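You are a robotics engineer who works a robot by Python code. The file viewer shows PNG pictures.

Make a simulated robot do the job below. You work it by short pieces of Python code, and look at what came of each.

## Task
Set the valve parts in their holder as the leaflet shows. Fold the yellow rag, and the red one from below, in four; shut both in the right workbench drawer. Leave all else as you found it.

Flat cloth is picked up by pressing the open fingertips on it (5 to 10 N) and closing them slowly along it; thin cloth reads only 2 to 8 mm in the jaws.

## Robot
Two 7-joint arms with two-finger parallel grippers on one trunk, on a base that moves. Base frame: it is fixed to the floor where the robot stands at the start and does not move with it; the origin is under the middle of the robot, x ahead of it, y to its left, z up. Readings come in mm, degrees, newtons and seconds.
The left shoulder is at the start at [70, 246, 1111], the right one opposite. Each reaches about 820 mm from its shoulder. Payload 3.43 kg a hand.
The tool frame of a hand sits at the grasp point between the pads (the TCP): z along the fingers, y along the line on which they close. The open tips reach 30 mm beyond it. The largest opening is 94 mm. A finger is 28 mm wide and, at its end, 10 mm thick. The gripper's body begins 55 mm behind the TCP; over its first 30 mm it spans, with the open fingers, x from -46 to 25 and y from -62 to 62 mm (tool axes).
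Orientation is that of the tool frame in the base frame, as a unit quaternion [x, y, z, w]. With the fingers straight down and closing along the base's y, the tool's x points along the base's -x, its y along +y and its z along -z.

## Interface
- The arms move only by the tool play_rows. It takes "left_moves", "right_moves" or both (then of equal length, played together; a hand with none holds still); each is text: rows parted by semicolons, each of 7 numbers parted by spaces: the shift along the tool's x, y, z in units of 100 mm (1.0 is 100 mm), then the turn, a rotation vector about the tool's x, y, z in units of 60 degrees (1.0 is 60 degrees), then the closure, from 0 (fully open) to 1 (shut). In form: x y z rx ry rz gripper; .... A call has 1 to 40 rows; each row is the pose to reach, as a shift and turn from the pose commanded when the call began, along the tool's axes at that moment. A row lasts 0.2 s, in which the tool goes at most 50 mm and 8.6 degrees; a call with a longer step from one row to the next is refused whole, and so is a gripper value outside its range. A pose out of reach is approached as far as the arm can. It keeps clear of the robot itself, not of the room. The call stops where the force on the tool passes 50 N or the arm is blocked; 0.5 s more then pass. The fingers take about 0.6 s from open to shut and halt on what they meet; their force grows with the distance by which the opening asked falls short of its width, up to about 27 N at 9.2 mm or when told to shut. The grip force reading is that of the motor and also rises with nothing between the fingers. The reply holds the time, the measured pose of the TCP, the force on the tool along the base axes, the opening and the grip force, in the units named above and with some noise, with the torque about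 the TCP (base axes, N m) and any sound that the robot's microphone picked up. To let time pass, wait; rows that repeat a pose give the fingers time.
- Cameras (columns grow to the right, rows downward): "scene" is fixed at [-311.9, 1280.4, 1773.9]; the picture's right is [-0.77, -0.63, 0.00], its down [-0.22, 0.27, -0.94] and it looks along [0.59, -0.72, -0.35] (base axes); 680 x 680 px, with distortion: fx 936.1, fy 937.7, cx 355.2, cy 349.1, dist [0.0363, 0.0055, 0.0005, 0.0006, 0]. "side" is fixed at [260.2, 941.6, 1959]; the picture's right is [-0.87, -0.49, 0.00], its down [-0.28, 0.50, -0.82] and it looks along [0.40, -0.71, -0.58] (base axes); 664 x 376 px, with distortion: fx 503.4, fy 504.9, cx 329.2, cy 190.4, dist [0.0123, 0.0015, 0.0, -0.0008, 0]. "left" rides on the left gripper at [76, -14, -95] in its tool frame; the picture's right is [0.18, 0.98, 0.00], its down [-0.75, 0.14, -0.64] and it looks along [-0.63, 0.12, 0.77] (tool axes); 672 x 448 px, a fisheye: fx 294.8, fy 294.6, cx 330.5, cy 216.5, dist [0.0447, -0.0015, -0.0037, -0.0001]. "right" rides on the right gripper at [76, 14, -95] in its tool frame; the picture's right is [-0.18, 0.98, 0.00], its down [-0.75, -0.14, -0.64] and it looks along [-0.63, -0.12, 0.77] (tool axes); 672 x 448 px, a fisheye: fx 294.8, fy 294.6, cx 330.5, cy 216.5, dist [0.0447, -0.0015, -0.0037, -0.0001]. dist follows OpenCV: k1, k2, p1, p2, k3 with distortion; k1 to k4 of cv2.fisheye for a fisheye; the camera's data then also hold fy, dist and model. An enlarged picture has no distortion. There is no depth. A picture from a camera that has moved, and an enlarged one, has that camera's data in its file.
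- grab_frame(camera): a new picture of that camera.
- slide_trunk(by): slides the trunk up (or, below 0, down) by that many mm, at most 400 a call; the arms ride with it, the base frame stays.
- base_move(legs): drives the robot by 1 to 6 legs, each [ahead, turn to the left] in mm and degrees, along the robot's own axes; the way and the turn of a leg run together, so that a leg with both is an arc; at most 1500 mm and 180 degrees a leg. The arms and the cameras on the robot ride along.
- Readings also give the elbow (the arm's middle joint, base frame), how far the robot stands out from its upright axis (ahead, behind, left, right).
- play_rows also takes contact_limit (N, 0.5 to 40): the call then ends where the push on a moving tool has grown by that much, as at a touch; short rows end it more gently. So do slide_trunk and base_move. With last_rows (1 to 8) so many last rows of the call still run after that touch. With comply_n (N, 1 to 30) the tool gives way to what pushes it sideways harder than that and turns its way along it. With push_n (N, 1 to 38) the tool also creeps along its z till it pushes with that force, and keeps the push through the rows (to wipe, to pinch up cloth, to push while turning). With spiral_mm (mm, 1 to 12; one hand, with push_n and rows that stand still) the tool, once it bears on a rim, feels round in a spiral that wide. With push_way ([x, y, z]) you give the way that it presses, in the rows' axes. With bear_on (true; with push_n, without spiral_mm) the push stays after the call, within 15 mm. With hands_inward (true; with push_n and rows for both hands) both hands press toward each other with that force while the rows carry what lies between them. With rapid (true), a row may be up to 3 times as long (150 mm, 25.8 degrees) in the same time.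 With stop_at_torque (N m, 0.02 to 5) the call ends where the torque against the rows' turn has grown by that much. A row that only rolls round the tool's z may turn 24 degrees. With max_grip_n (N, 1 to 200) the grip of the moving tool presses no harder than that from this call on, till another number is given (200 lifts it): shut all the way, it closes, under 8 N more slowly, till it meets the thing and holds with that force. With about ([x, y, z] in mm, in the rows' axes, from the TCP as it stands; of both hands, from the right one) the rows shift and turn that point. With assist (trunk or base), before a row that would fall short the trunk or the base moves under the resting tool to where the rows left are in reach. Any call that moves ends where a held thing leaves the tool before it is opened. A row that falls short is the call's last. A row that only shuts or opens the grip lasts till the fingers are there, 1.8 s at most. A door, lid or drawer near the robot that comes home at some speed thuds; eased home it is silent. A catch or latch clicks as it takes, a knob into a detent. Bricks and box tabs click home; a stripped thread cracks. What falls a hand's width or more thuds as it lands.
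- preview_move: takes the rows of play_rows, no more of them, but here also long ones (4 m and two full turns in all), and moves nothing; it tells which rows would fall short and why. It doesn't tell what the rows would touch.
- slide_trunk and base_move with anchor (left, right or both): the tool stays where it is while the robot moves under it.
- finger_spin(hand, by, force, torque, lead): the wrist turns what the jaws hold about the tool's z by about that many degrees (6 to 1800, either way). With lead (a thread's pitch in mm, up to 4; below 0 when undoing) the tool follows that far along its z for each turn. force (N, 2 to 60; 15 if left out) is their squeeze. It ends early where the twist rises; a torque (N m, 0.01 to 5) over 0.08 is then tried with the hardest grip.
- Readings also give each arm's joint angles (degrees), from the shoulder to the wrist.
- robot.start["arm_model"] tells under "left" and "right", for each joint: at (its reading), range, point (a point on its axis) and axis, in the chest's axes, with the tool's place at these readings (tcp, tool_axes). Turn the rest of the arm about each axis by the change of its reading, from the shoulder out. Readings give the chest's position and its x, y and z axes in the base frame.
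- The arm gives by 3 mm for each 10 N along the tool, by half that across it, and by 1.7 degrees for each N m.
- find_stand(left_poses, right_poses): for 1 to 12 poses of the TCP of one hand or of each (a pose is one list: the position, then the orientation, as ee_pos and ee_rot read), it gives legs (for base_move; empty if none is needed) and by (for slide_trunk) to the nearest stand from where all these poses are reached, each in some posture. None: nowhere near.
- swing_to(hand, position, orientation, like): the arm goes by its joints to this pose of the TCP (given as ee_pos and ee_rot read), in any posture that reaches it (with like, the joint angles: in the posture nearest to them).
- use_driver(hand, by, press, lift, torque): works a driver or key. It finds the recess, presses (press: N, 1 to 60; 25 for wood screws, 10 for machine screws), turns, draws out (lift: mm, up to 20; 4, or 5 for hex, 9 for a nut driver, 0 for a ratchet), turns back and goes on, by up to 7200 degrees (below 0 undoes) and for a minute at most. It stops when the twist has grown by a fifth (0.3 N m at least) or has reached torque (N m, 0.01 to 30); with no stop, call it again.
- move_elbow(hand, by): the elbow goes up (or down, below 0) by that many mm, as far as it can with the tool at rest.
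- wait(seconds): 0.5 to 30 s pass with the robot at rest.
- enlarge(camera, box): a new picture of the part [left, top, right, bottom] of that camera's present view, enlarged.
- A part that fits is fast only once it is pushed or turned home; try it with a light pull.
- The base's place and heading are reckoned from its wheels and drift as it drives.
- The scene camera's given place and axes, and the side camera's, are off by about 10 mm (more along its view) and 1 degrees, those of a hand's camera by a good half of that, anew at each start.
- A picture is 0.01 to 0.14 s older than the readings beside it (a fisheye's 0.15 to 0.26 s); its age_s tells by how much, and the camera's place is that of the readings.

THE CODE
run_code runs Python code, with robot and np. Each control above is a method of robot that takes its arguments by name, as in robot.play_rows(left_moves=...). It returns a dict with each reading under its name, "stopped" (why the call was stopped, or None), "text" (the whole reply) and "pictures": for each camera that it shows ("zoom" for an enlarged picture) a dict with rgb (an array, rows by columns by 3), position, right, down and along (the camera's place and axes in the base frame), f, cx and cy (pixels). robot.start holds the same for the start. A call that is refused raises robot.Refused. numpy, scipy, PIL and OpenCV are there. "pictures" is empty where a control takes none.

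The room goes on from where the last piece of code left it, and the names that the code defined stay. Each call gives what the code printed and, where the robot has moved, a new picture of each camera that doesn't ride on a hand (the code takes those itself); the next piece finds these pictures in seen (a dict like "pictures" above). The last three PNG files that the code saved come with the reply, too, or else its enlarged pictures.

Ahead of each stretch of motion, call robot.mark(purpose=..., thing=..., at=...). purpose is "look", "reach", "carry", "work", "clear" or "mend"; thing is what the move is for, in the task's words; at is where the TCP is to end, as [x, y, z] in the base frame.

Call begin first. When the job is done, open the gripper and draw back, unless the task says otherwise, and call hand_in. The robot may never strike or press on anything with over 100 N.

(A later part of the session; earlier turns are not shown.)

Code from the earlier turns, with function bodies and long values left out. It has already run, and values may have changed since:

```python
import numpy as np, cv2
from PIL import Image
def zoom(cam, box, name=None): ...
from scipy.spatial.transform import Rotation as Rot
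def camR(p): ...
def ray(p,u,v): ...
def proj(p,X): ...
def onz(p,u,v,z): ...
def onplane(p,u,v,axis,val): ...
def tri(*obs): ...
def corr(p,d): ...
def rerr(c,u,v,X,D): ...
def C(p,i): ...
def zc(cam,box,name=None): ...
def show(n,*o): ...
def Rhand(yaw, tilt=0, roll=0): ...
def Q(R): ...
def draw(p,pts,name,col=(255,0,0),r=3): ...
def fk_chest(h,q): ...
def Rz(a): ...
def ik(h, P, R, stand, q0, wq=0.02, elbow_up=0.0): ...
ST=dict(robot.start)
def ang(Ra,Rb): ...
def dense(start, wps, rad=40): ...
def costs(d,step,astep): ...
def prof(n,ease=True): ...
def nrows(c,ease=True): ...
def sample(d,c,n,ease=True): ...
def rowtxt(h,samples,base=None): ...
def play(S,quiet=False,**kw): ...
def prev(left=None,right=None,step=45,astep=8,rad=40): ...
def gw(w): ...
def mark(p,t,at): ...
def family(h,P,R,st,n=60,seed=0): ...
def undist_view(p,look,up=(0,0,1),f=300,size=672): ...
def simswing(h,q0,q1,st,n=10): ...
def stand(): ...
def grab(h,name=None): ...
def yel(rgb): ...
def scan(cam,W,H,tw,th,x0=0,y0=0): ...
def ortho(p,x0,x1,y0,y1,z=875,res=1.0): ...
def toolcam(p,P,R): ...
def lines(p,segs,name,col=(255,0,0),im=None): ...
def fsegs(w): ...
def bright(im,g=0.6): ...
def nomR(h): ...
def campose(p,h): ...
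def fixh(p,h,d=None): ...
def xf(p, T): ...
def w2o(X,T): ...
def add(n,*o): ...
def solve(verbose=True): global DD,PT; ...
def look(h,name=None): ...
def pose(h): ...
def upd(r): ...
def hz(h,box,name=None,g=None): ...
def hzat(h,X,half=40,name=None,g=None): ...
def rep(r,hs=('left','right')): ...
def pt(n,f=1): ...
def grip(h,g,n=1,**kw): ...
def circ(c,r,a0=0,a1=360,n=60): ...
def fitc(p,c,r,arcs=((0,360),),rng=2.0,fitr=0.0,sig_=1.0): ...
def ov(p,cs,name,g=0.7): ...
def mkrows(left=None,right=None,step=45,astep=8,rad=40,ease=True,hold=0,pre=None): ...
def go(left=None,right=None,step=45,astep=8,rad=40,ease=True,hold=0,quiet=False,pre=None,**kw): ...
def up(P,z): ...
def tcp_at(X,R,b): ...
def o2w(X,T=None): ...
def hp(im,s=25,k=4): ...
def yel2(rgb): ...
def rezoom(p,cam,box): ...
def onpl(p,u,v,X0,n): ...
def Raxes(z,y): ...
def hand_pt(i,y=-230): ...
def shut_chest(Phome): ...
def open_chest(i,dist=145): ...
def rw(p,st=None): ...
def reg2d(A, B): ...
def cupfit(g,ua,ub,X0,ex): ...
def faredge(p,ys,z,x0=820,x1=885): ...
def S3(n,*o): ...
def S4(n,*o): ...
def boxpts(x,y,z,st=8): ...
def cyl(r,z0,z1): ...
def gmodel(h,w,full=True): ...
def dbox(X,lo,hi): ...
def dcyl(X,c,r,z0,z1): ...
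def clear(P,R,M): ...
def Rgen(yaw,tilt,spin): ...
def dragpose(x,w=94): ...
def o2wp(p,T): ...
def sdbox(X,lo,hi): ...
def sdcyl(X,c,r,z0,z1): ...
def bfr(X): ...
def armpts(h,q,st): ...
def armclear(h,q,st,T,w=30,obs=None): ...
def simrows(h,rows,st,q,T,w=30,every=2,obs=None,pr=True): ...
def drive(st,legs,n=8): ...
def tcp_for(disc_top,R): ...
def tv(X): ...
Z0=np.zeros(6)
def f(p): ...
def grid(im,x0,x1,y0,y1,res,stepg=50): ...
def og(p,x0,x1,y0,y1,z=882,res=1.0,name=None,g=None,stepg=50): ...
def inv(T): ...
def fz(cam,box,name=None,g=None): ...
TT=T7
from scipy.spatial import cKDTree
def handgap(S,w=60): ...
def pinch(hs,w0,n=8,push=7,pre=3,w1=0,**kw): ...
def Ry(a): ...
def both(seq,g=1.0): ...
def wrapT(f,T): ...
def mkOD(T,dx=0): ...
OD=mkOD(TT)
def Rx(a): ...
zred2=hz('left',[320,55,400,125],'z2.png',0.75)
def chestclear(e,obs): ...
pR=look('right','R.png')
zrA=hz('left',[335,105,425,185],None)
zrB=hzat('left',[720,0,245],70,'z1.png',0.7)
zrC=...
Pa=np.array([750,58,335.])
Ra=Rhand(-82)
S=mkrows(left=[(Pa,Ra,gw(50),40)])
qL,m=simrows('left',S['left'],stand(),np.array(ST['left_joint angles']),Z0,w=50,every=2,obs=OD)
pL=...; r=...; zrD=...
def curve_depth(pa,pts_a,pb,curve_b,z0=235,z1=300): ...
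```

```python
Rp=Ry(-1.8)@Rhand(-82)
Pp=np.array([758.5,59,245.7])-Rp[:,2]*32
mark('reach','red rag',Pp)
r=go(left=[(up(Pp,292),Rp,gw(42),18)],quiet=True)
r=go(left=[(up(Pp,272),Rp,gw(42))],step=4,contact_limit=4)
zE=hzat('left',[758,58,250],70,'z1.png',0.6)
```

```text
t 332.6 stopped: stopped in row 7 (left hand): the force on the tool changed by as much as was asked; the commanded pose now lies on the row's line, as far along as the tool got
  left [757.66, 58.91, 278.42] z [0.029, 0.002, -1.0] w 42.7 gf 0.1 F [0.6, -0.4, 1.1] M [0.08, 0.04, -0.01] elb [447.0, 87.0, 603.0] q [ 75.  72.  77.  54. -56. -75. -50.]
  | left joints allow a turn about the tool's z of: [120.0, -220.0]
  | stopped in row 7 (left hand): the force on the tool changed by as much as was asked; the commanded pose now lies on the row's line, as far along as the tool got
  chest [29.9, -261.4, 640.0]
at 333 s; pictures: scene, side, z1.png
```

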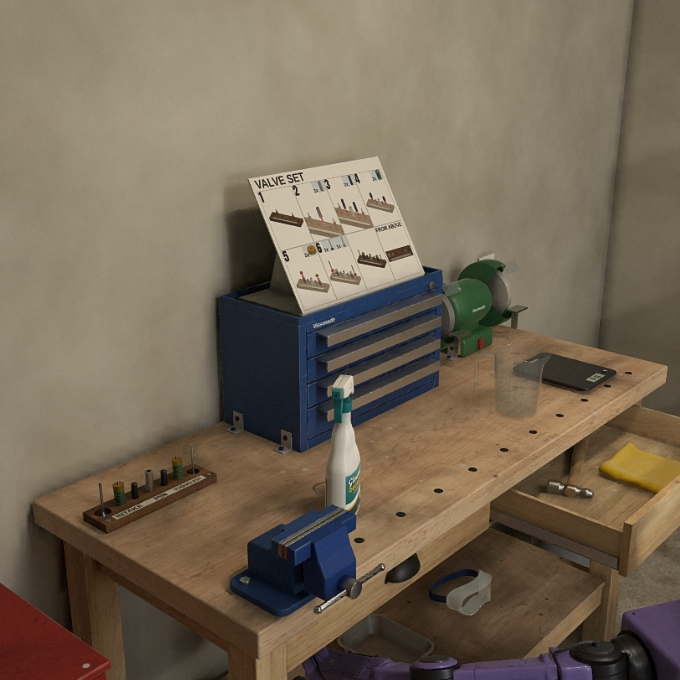

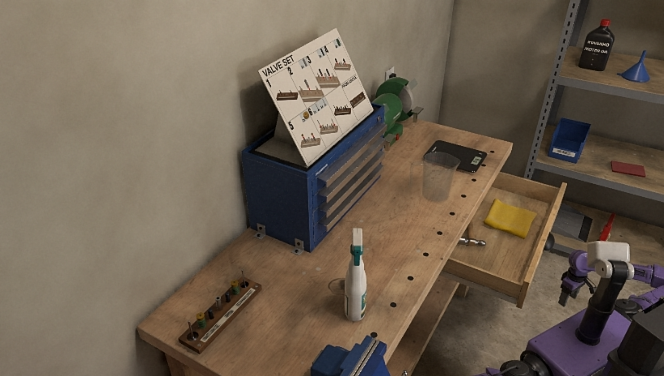

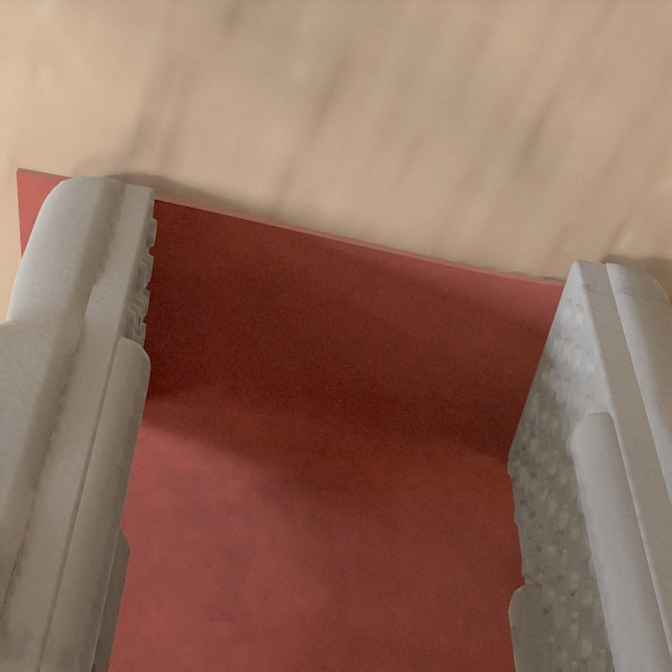

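```python
mark('work','red rag',Pp)
r=pinch(('left',),42,n=7,push=7,pre=2)
zE=hzat('left',[758,58,250],70,'z1.png',0.6); pL=look('left','L.png')
```

```text
t 339.5 stopped: None
  left [758.23, 58.63, 277.86] z [0.033, 0.001, -0.999] w 6.9 gf 4.1 F [-0.6, -0.3, 8.0] M [0.06, 0.04, -0.01] elb [448.0, 86.0, 603.0] q [ 75.  72.  76.  54. -56. -74. -51.]
  | left joints allow a turn about the tool's z of: [120.0, -230.0]
  chest [29.2, -261.7, 640.1]
at 340 s; pictures: scene, side, z1.png, L.png
```

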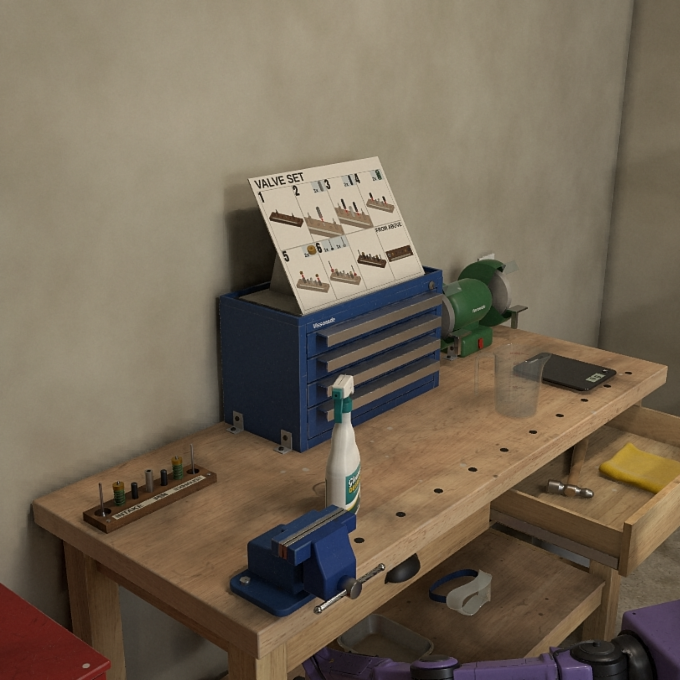

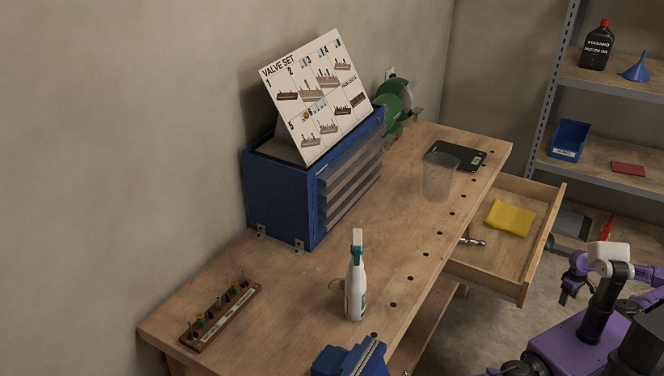

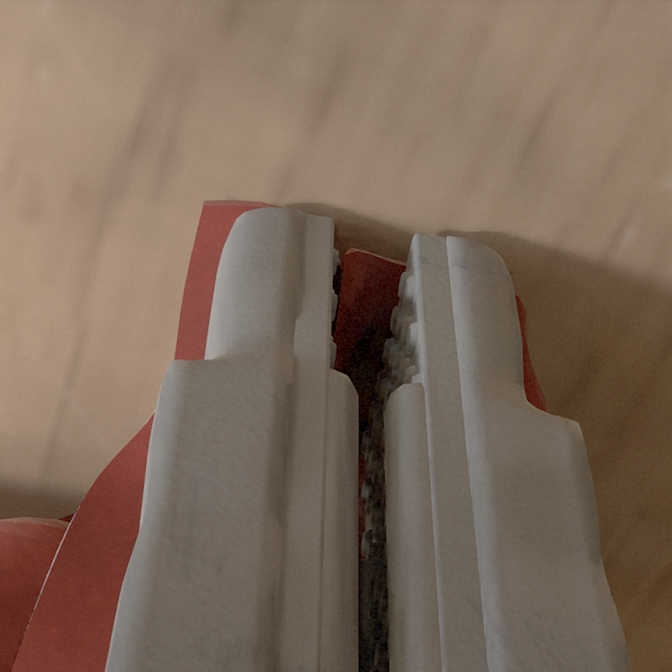

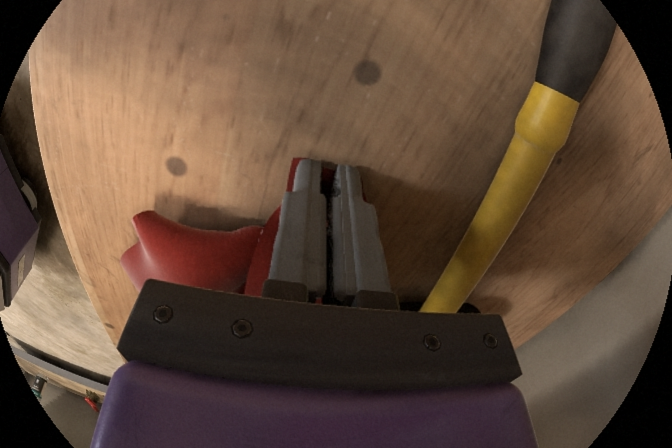

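```python
print(r['text'])
r=grip('left',1.0)
zE=hzat('left',[758,58,255],45,'z1.png',0.55)
```

```text
t: 339.5
left_ee_pos: [759.6, 59.6, 278.5]
left_ee_rot: [0.656, 0.755, 0.011, 0.012]
left_wrist_force: [-0.6, -0.3, 8.0]
left_mean force: [0.41, 0.03, 6.68]
left_moment: [0.06, 0.04, -0.01]
left_width: 6.9
left_grip_force: 4.1
left_joint angles: [75.1, 72.1, 76.2, 54.1, -56.2, -74.3, -50.7]
left_elbow: [448.0, 86.0, 603.0]
right_ee_pos: [122.2, -763.5, 419.7]
right_ee_rot: [0.222, 0.975, -0.003, -0.001]
right_wrist_force: [-0.2, -0.6, -0.3]
right_mean force: [-0.06, -0.09, -0.34]
right_moment: [0.11, -0.04, 0.0]
right_width: 61.0
right_grip_force: 0.0
right_joint angles: [70.9, 102.0, 101.7, 134.0, -61.9, -99.1, 57.8]
right_elbow: [-209.0, -743.0, 656.0]
left joints allow a turn about the tool's z of: [120.0, -230.0]
trunk travel left (down, up): [-220.0, 620.0]
robot x, y, heading: [28.5, -261.4, -30.8]
stands out: [510.0, 270.0, 720.0, 600.0]
chest position: [29.2, -261.7, 640.1]
chest axes: [[0.8588, -0.5123, 0.0007], [0.5123, 0.8588, 0.0012], [-0.0013, -0.0006, 1.0]]
t 339.8 stopped: None
  left [758.31, 58.62, 277.86] z [0.033, 0.001, -0.999] w 6.9 gf 4.1 F [-0.5, -0.6, 8.0] M [0.07, 0.03, -0.01] elb [448.0, 86.0, 603.0] q [ 75.  72.  76.  54. -56. -74. -51.]
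  | left joints allow a turn about the tool's z of: [120.0, -230.0]
  chest [29.2, -261.7, 640.1]
at 340 s; pictures: scene, side, z1.png
```

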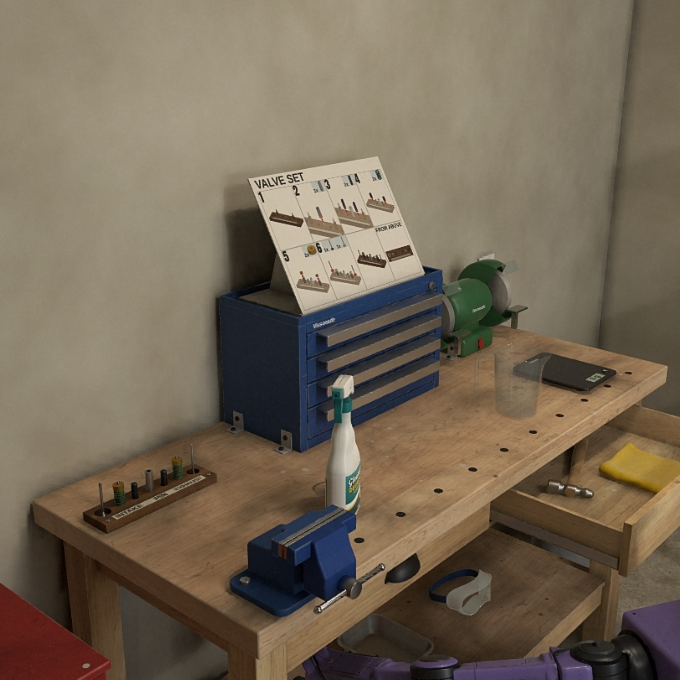

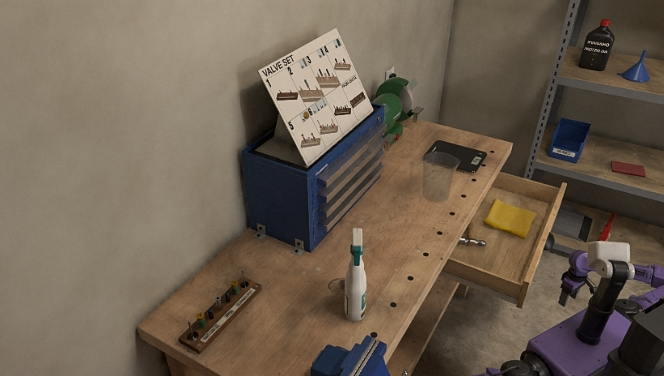

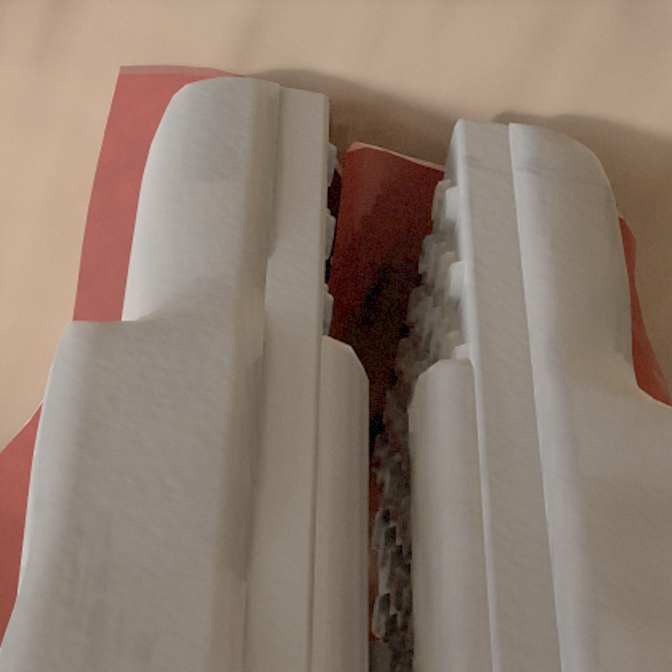

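```python
print(rowtxt('left',[(*pose('left'),1.0)]))
print(onz(zE,120,68,245.7),onz(zE,352,146,245.7),onz(zE,445,170,245.7))
r=grip('left',1.0,n=3,max_grip_n=20)
zE=hzat('left',[758,58,255],45,'z1.png',0.55)
```

```text
0.00000 0.00000 0.00000 0.00000 0.00000 0.00000 1.00000
[740.2  67.9 245.7] [756.2  67.  245.7] [762.7  67.2 245.7]
t 341.2 stopped: None
  left [758.1, 58.46, 277.89] z [0.034, 0.001, -0.999] w 2.5 gf 16.9 F [0.2, 0.0, 5.8] M [-0.02, 0.07, 0.0] elb [448.0, 87.0, 604.0] q [ 75.  72.  76.  54. -56. -74. -50.]
  | left joints allow a turn about the tool's z of: [120.0, -230.0]
  chest [29.4, -261.6, 640.1]
at 341 s; pictures: scene, side, z1.png
```

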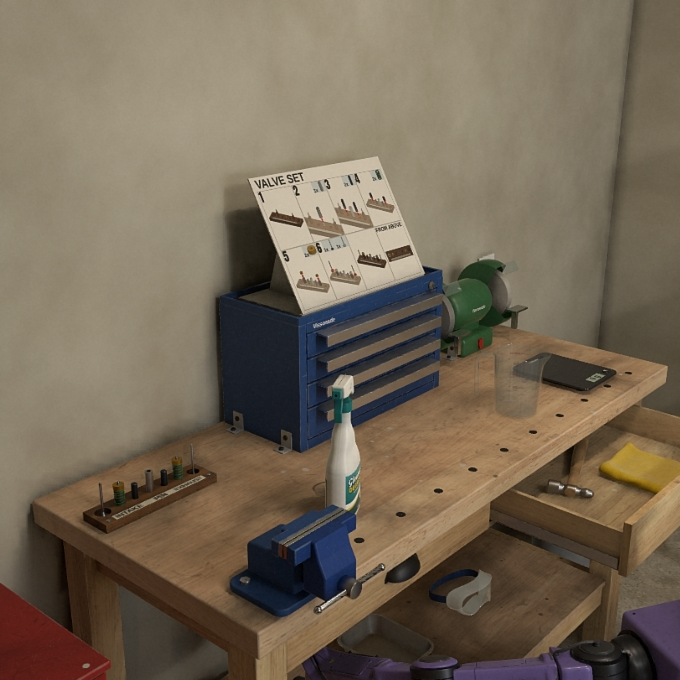

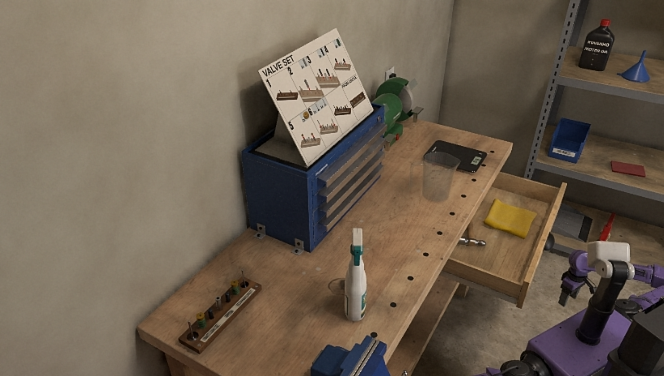

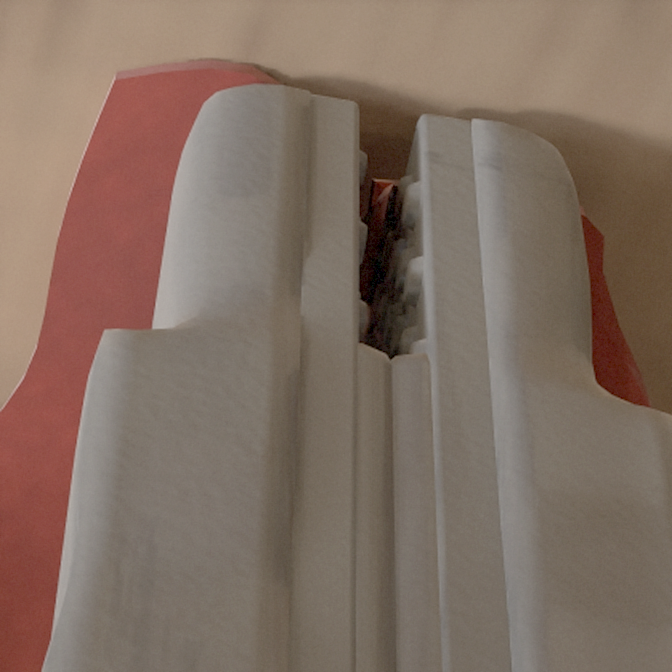

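```python
P,R=pose('left')
mark('carry','red rag',[690,62,365])
S=mkrows(left=[([750,60,335],R,1.0,18),([690,64,365],R,1.0,25)],rad=25)
qL,m=simrows('left',S['left'],stand(),np.array(ST['left_joint angles']),Z0,w=10,every=3,obs={k:v for k,v in OD.items() if k!='shelf'})
r=play(S)
pL=look('left','L.png'); zE=hzat('left',[700,40,300],90,'z1.png',0.65)
```

```text
0 [757.0, 59.0, 284.0] e 0.0 elb [444.0, 91.0, 607.0] q [76, 73, 76, 56, -57, -75, -49] (65, 'apron')
3 [747.0, 60.0, 328.0] e 0.0 elb [427.0, 114.0, 623.0] q [82, 80, 78, 65, -60, -82, -43] (49, 'apron')
6 [698.0, 63.0, 361.0] e 0.0 elb [379.0, 155.0, 634.0] q [85, 92, 80, 83, -63, -88, -35] (52, 'apron')
7 [690.0, 64.0, 365.0] e 0.0 elb [372.0, 160.0, 635.0] q [85, 94, 81, 86, -63, -88, -33] (52, 'apron')
t 343.3 stopped: None
  left [690.14, 64.03, 361.73] z [0.031, 0.004, -0.999] w 2.5 gf 15.6 F [1.0, -0.5, -0.7] M [0.07, 0.12, -0.01] elb [374.0, 159.0, 633.0] q [ 88.  94.  78.  85. -64. -88. -34.]
  | left joints allow a turn about the tool's z of: [130.0, -200.0]
  chest [29.9, -261.3, 640.0]
at 343 s; pictures: scene, side, L.png, z1.png
```

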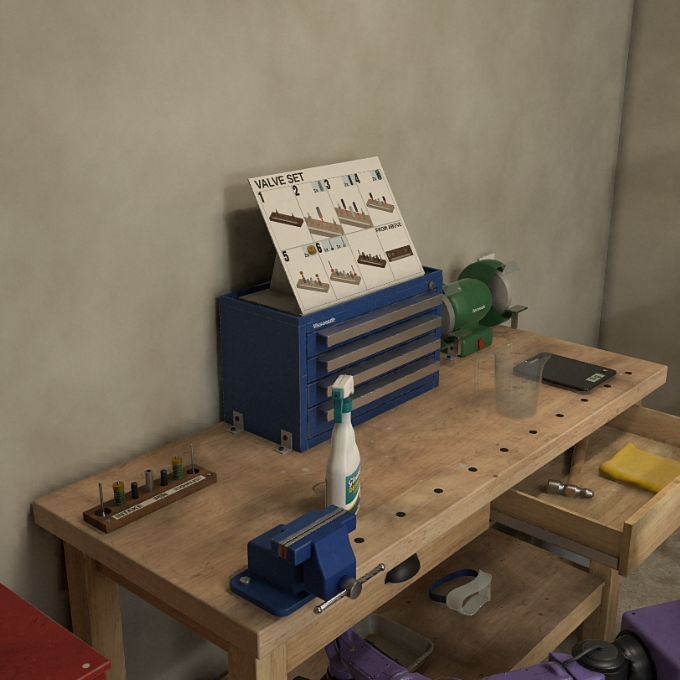

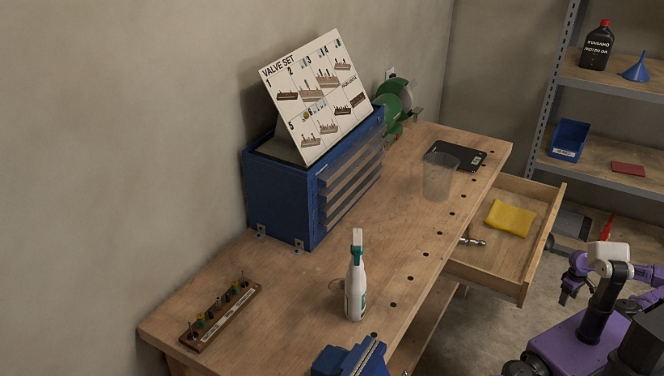

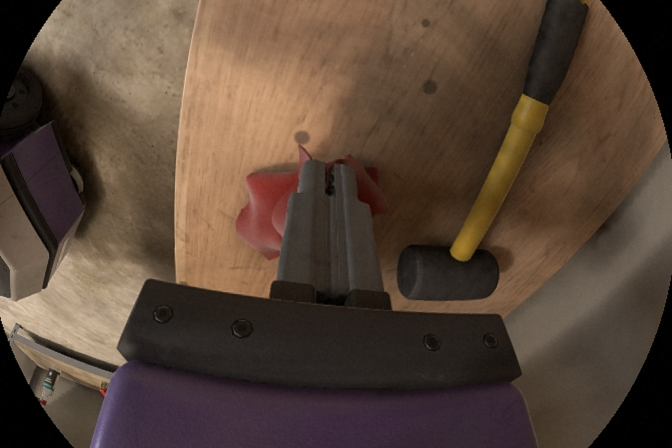

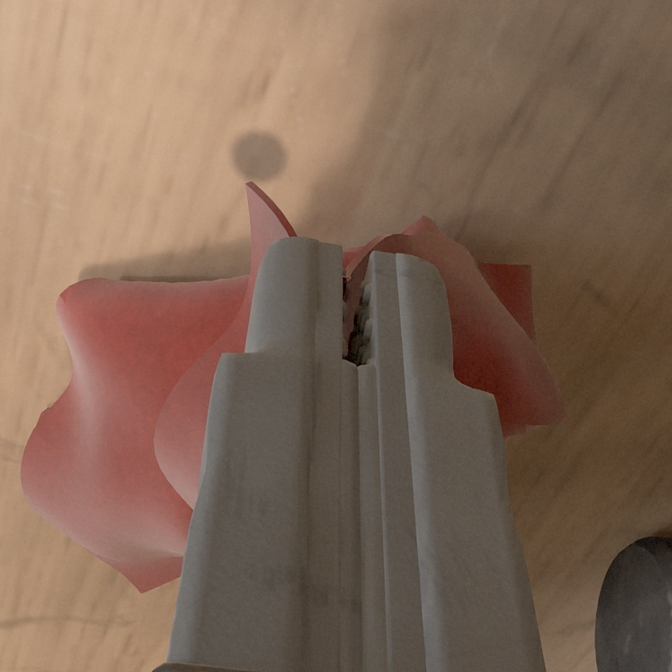

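```python
P,R=pose('left')
Rw=Rhand(-75)
S=mkrows(left=[([455,75,378],Rw,1.0,32),([405,45,640],Rw,1.0,32)],rad=70)
OD2={k:v for k,v in OD.items() if k!='shelf'}
qL,m=simrows('left',S['left'],stand(),np.array(ST['left_joint angles']),Z0,w=10,every=2,obs=OD2)
print(m,robot.preview_move(left_moves=rowtxt('left',S['left']))['text'])
mark('carry','red rag',[405,45,1220])
if m>20:
    r=play(S); st=stand(); qL=np.array(ST['left_joint angles']); qR=np.array(ST['right_joint angles'])
    cl=[(armclear('left',qL,(*st[:3],z_),Z0,10,OD2),armclear('right',qR,(*st[:3],z_),Z0,60,OD2)) for z_ in range(640,1260,60)]; print(cl)
    pL=look('left','L.png')
```

```text
0 [678.0, 65.0, 363.0] e 0.0 elb [363.0, 166.0, 634.0] q [88, 96, 78, 89, -64, -89, -32] (58, 'apron')
2 [622.0, 67.0, 366.0] e 0.0 elb [315.0, 188.0, 637.0] q [87, 107, 79, 103, -67, -90, -26] (63, 'apron')
4 [559.0, 70.0, 371.0] e 0.0 elb [259.0, 202.0, 643.0] q [86, 118, 79, 116, -69, -90, -22] (59, 'apron')
6 [496.0, 73.0, 379.0] e 0.0 elb [198.0, 205.0, 652.0] q [84, 130, 80, 128, -70, -90, -20] (55, 'apron')
8 [450.0, 70.0, 419.0] e 0.0 elb [145.0, 195.0, 669.0] q [82, 141, 87, 138, -63, -96, -19] (60, 'apron')
10 [435.0, 63.0, 480.0] e 0.0 elb [124.0, 186.0, 691.0] q [78, 146, 101, 141, -48, -103, -16] (43, 'apron')
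12 [424.0, 56.0, 542.0] e 0.0 elb [117.0, 184.0, 687.0] q [81, 147, 114, 141, -30, -118, -8] (43, 'apron')
14 [412.0, 49.0, 604.0] e 0.0 elb [116.0, 180.0, 703.0] q [79, 147, 128, 138, -13, -129, 0] (45, 'benchtop')
16 [405.0, 45.0, 640.0] e 0.0 elb [118.0, 177.0, 718.0] q [76, 147, 136, 135, -3, -136, 5] (52, 'benchtop')
37 every row is in reach
t 347.1 stopped: None
  left [404.66, 46.11, 640.3] z [-0.001, -0.003, -1.0] w 2.5 gf 16.3 F [1.2, -0.3, -0.9] M [0.04, 0.15, -0.01] elb [122.0, 180.0, 711.0] q [  77.  146.  136.  134.   -2. -138.    7.]
  | left joints allow a turn about the tool's z of: [200.0, -160.0]
  chest [29.9, -261.4, 640.0]
[((51, 'benchtop'), (84, 'dfront')), ((51, 'benchtop'), (67, 'dfront')), ((44, 'benchtop'), (67, 'dfront')), ((44, 'benchtop'), (67, 'dfront')), ((73, 'benchtop'), (65, 'dfront')), ((104, 'benchtop'), (65, 'dfront')), ((135, 'benchtop'), (66, 'dfront')), ((146, 'bottle'), (93, 'dfront')), ((148, 'bottle'), (112, 'dfront')), ((169, 'bottle'), (145, 'dfront')), ((202, 'bottle'), (192, 'dfront'))]
at 348 s; pictures: scene, side, L.png
```

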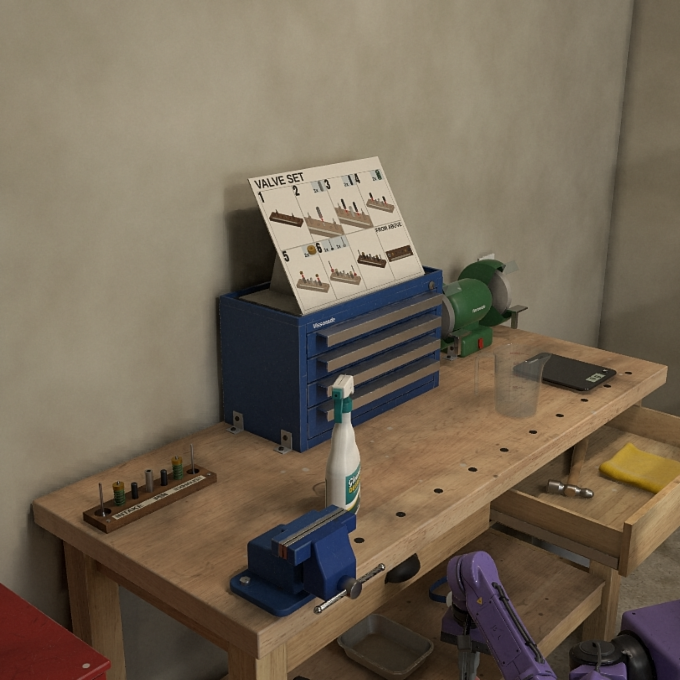

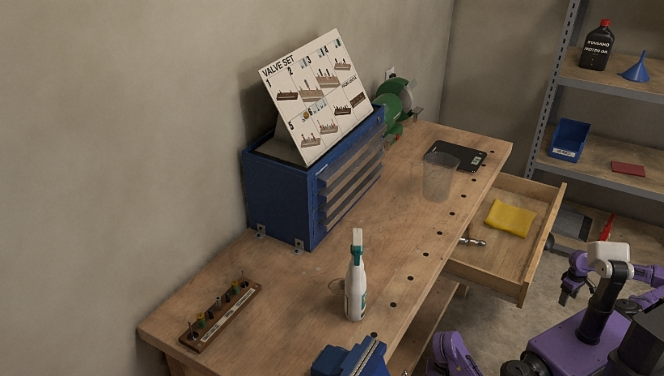

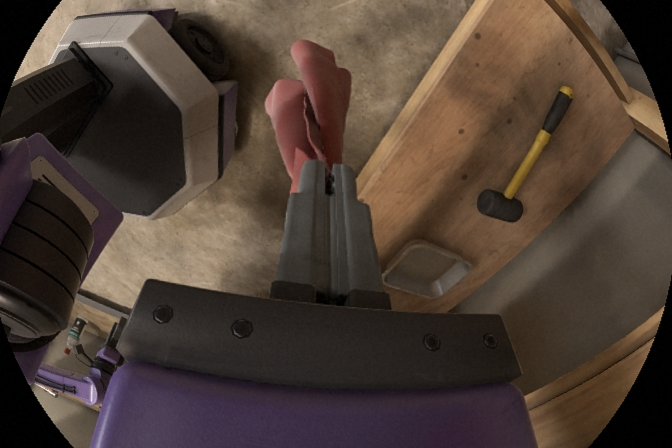

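```python
r=upd(robot.slide_trunk(by=400)); print(r['stopped'],r['chest position'],r['left_width'])
if not r['stopped']:
    r=upd(robot.slide_trunk(by=195)); rep(r)
pL=look('left','L.png')
P,R=pose('left')
print(proj(xf(C(seen['scene'],0),inv(TT)),P),proj(xf(C(seen['side'],1),inv(TT)),P))
```

```text
None [29.9, -261.4, 1039.4] 2.5
t 360.0 stopped: None
  left [405.14, 46.42, 1234.36] z [-0.001, -0.004, -1.0] w 2.5 gf 17.0 F [1.2, -0.3, -0.7] M [0.05, 0.14, -0.01] elb [122.0, 181.0, 1305.0] q [  77.  146.  136.  134.   -2. -138.    7.]
  right [122.03, -763.26, 1014.2] z [-0.004, -0.003, -1.0] w 61.0 gf 0.0 F [-0.5, -0.3, -0.5] M [0.05, -0.05, -0.03] elb [-208.0, -743.0, 1251.0] q [ 70. 102. 102. 134. -62. -99.  58.]
  chest [29.9, -261.2, 1234.2]
[486.4 359.2] [472.8 229.5]
at 360 s; pictures: scene, side, L.png
```

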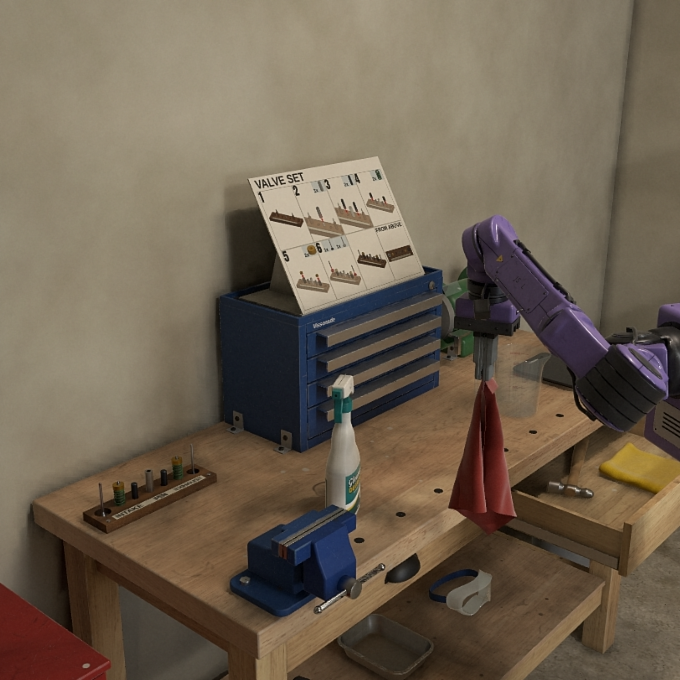

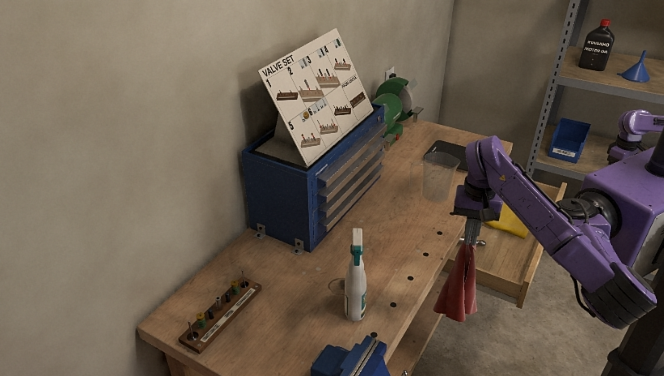

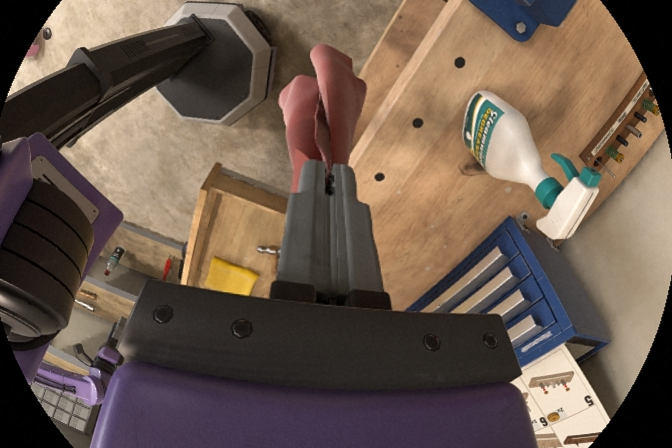

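```python
za=fz('scene',[405,370,565,540],'z1.png',0.55)
zb=fz('side',[400,235,520,330],'z2.png',0.55)
zc_=hz('left',[260,30,390,180],'z3.png',0.7)
```

```text
at 360 s; pictures: z1.png, z2.png, z3.png
```

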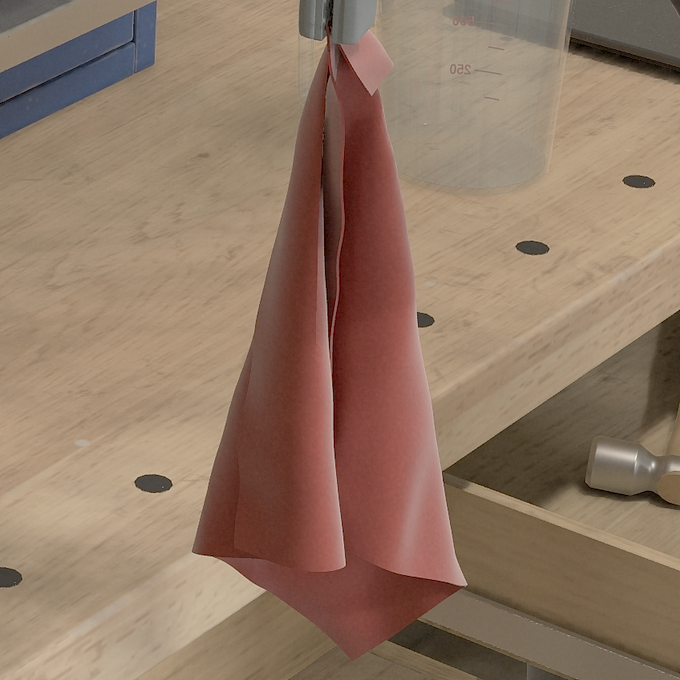

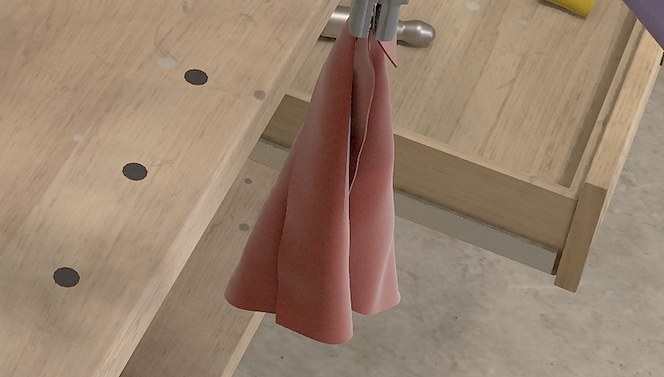

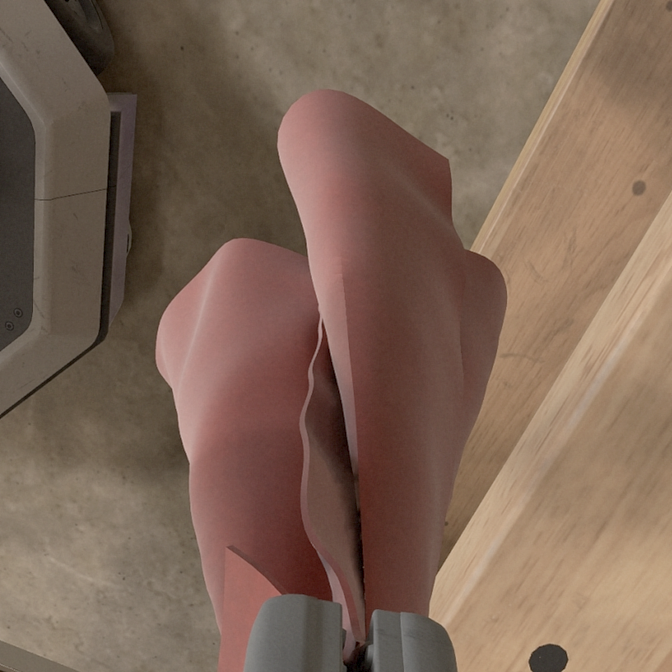

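```python
K1=show('K1',(za,235,557),(zb,276,322),(zc_,449,160))
show('lobe front',(za,335,569),(zb,340,343),(zc_,322,92))
show('lobe far',(za,194,552),(zb,228,301),(zc_,503,275))
show('right lobe',(za,466,585),(zb,400,300),(zc_,158,340))
show('C',(za,373,95),(zb,398,67),(zc_,228,546))
P,R=pose('left'); tipP=P+R[:,2]*30; print(tipP, np.linalg.norm(K1-tipP))
o,d=ray(za,350,660)
for t in np.arange(1550,1750,30): X=o+d*t; print(np.round(X),np.round(np.linalg.norm(X-tipP)),np.round(proj(zb,X)))
z1_=fz('scene',[440,480,525,540],'z1.png',0.5)
z2_=fz('scene',[460,372,515,470],'z2.png',0.55)
```

```text
K1 [422.3  78.3 968.4] [1.2 1.2 0.1]
lobe front [380.2  76.8 975.6] [4.6 2.  3. ]
lobe far [458.1  55.7 946.6] [0.7 1.  1.6]
right lobe [364.3 -15.7 933.1] [1.2 1.9 0.9]
C [ 387.1   47.9 1178.7] [1.  1.4 1.2]
[ 405.1   46.3 1204.4] 238.7084704649823
[338. 124. 972.] 254.0 [385. 427.]
[351. 102. 956.] 260.0 [372. 408.]
[364.  80. 941.] 269.0 [358. 390.]
[377.  57. 926.] 280.0 [346. 374.]
[390.  35. 910.] 295.0 [334. 357.]
[403.  13. 895.] 311.0 [322. 342.]
[416.  -9. 880.] 330.0 [311. 327.]
at 360 s; pictures: z1.png, z2.png
```

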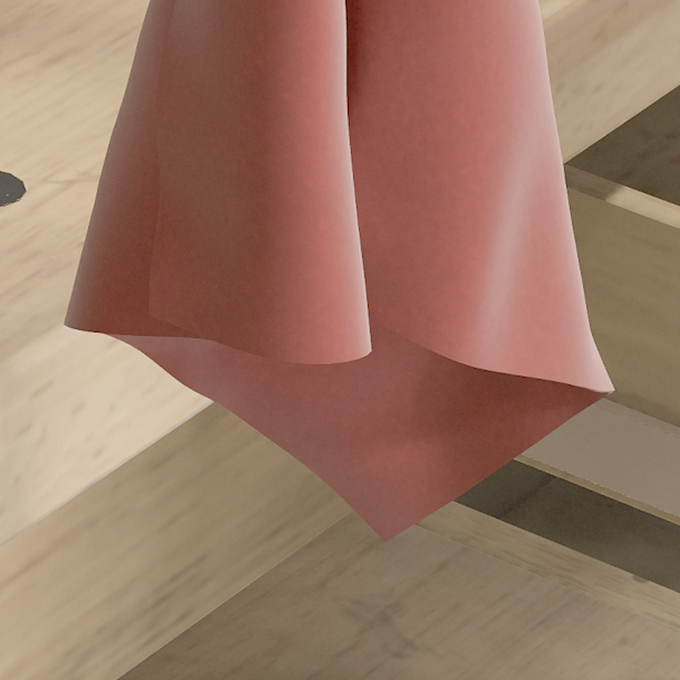

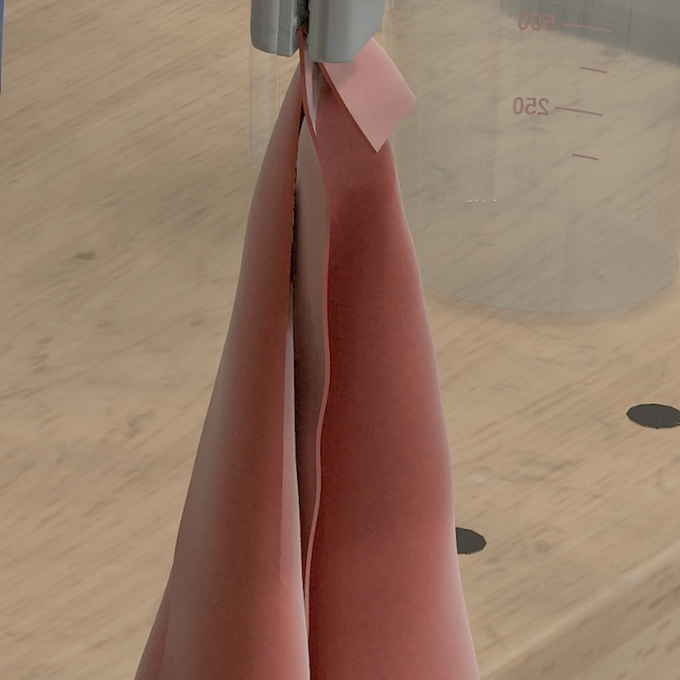

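```python
P0,R0_=pose('left')
def rel(X,dy=-74): return Rz(dy)@(np.array(X)-P0)
print('K1',rel(K1))
zb2=fz('side',[430,290,482,326],'z2.png',0.5)
Image.fromarray(bright(z1_['rgb'],0.8)).save('z1.png')
F=(87,-278,-2,1234)
qR=np.array(ST['right_joint angles']); qL=np.array(ST['left_joint angles'])
for nm,z_,y_ in (('cam down',[0,1,0],[-1,0,0]),('cam up',[0,1,0],[1,0,0]),('cam down 20dn',[0,.94,-.34],[-1,0,0]),('cam down yaw20',[-.34,.94,0],[-.94,-.34,0]),('cam down yaw-30',[.5,.866,0],[-.866,.5,0])):
    Rt=Raxes(z_,y_); q=qR.copy(); Ps=rw((335,-385,1014),F); Rs=Rhand(3)
    from scipy.spatial.transform import Slerp
    sl=Slerp([0,1],Rot.from_matrix([Rs,Rt])); mx=0
    for s in np.linspace(0,1,12):
        q,e,pts=ik('right',Ps*(1-s)+np.array([465,-200,985])*s,sl(s).as_matrix(),F,q); mx=max(mx,e)
    print(nm,'x',np.round(Rt[:,0],2),np.round(q),round(mx,1),np.round(pts[3]),armclear('right',q,F,Z0,40,OD))
```

```text
K1 [  35.4   -7.8 -265.9]
cam down x [ 0.  0. -1.] [ 25.  31. 120. 106. -45. -39. -78.] 4.3 [ 266. -660. 1004.] (52, 'benchtop')
cam up x [0. 0. 1.] [ 37.  36. 106. 106. -26. -31.  86.] 0.0 [ 301. -678. 1038.] (53, 'benchtop')
cam down 20dn x [-0.  -0.3 -0.9] [ 50.  38. 100. 113. -73. -30. -40.] 1.5 [ 334. -687. 1078.] (65, 'benchtop')
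cam down yaw20 x [-0.  0. -1.] [ 41.  28. 109.  92. -21. -63. -80.] 0.0 [ 328. -642. 1037.] (10, 'benchtop')
cam down yaw-30 x [ 0.  0. -1.] [   8.   30.  122.  119. -164.   -7.   10.] 30.7 [ 197. -652.  976.] (67, 'dleft')
at 360 s; pictures: z2.png, z1.png
```

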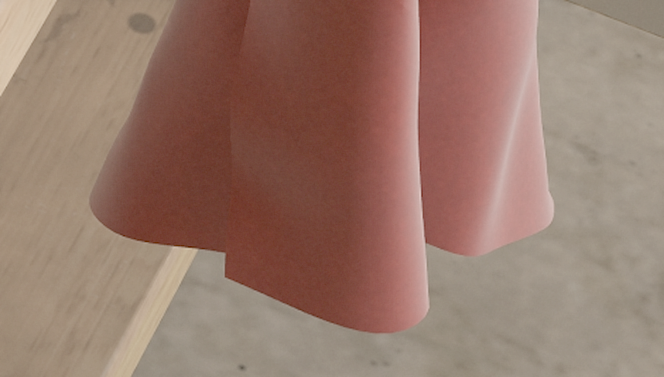

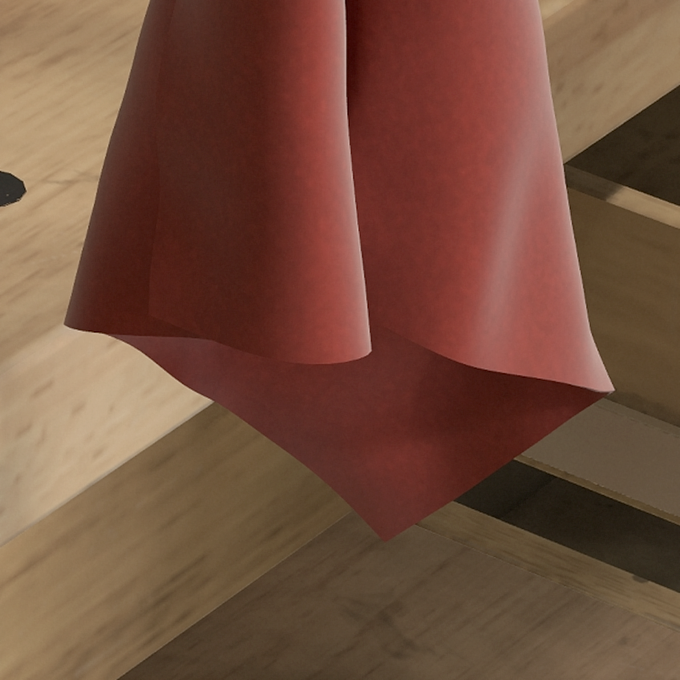

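```python
def curve3(pa,pts_a,pb,curve_b,t0,t1):
    cb=np.array(curve_b,float); cb=np.vstack([np.linspace(cb[i],cb[i+1],30) for i in range(len(cb)-1)]); t=cKDTree(cb); out=[]
    for u in pts_a:
        o,d=ray(pa,*u); X=o+d*np.arange(t0,t1,0.5)[:,None]; dd=t.query(proj(pb,X))[0]; i=dd.argmin(); out.append(X[i]); print(u,np.round(X[i],1),'rel',np.round(rel(X[i])),round(dd[i],1))
    return np.array(out)
print('far lobe rim')
c1=curve3(zb2,[(91,210),(105,230),(140,241),(180,246),(222,251)],z1_,[(64,324),(75,330),(110,333),(160,336),(215,339),(260,338)],1300,1450)
print('flap rim')
c2=curve3(zb2,[(226,277),(270,296),(320,318),(370,332),(405,331),(428,312)],z1_,[(150,316),(180,326),(215,340),(250,353),(290,362),(330,364),(360,360),(371,351)],1280,1400)
print('flap edge')
c3=curve3(zb2,[(226,270),(229,200),(230,130),(238,70),(248,10)],z1_,[(150,316),(151,270),(158,210),(156,120),(163,50),(175,0),(200,-100)],1250,1400)
print('right rim')
c4=curve3(zb2,[(428,244),(470,256),(520,240),(553,215)],z1_,[(375,322),(420,346),(470,367),(540,378),(612,392)],1330,1480)
```

```text
far lobe rim
(91, 210) [462.3  52.5 944.4] rel [  22.  -53. -290.] 0.9
(105, 230) [455.6  63.  951.2] rel [  30.  -44. -283.] 1.4
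(140, 241) [446.5  63.8 953.3] rel [  28.  -35. -281.] 0.4
(180, 246) [437.1  62.4 955.4] rel [  24.  -26. -279.] 0.4
(222, 251) [427.3  60.8 957.6] rel [  20.  -17. -277.] 0.2
flap rim
(226, 277) [420.5  83.3 974.8] rel [  40.   -5. -260.] 0.5
(270, 296) [409.3  85.2 976.6] rel [  38.    7. -258.] 0.3
(320, 318) [396.8  86.5 977.4] rel [  36.   19. -257.] 0.3
(370, 332) [385.2  85.3 978.1] rel [  32.   30. -256.] 0.0
(405, 331) [378.2  81.  978.2] rel [  26.   35. -256.] 0.3
(428, 312) [375.5  71.3 976.4] rel [  16.   35. -258.] 0.2
flap edge
(226, 270) [421.   82.6 976.3] rel [  39.   -5. -258.] 0.4
(229, 200) [424.6  76.1 992.3] rel [  34.  -11. -242.] 0.1
(230, 130) [ 428.2   72.  1010.5] rel [  31.  -15. -224.] 0.5
(238, 70) [ 429.5   69.1 1027.4] rel [  29.  -17. -207.] 0.7
(248, 10) [ 431.3   61.8 1039.8] rel [  22.  -21. -195.] 0.3
right rim
(428, 244) [383.7  40.1 964.4] rel [ -12.   19. -270.] 0.3
(470, 256) [374.4  34.7 960. ] rel [ -20.   26. -274.] 0.4
(520, 240) [366.6  14.9 950.6] rel [ -41.   28. -284.] 0.5
(553, 215) [363.5  -8.7 938. ] rel [ -65.   25. -296.] 0.7
at 360 s; pictures: none, as the robot has not moved
```

```python
st=stand(); qL=np.array(ST['left_joint angles']); qR=np.array(ST['right_joint angles'])
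K1t=R0_.T@(K1+[-0.8,2.5,3.5]-P0)     # corner in the left tool frame
print([(armclear('left',qL,e,Z0,10,OD),armclear('right',qR,e,Z0,60,OD)) for e in drive(st,[(60,29)],n=4)])
mark('carry','red rag',[420,-170,1262])
r=upd(robot.base_move(legs=[[60,29]])); rep(r); st=stand(); print(st)
pL=look('left','L.png'); pR=look('right','R.png')
```

```text
[((211, 'bottle'), (158, 'dfront')), ((232, 'bottle'), (155, 'dfront')), ((250, 'vise'), (160, 'dfront')), ((264, 'vise'), (136, 'benchtop'))]
t 362.5 stopped: None
  left [260.02, 174.95, 1235.18] z [0.003, -0.002, -1.0] w 2.5 gf 16.1 F [1.0, -0.2, 0.0] M [0.03, 0.15, 0.0] elb [-52.0, 152.0, 1305.0] q [  77.  146.  136.  134.   -1. -138.    7.]
  right [412.54, -669.48, 1014.62] z [-0.0, -0.005, -1.0] w 61.0 gf 0.1 F [0.1, 0.1, -0.2] M [0.0, 0.0, -0.01] elb [115.0, -814.0, 1251.0] q [ 70. 102. 102. 134. -62. -99.  58.]
  chest [85.6, -277.7, 1233.9]
(85.6, -277.7, -1.3294223579934914, 1233.9)
at 363 s; pictures: scene, side, L.png, R.png
```

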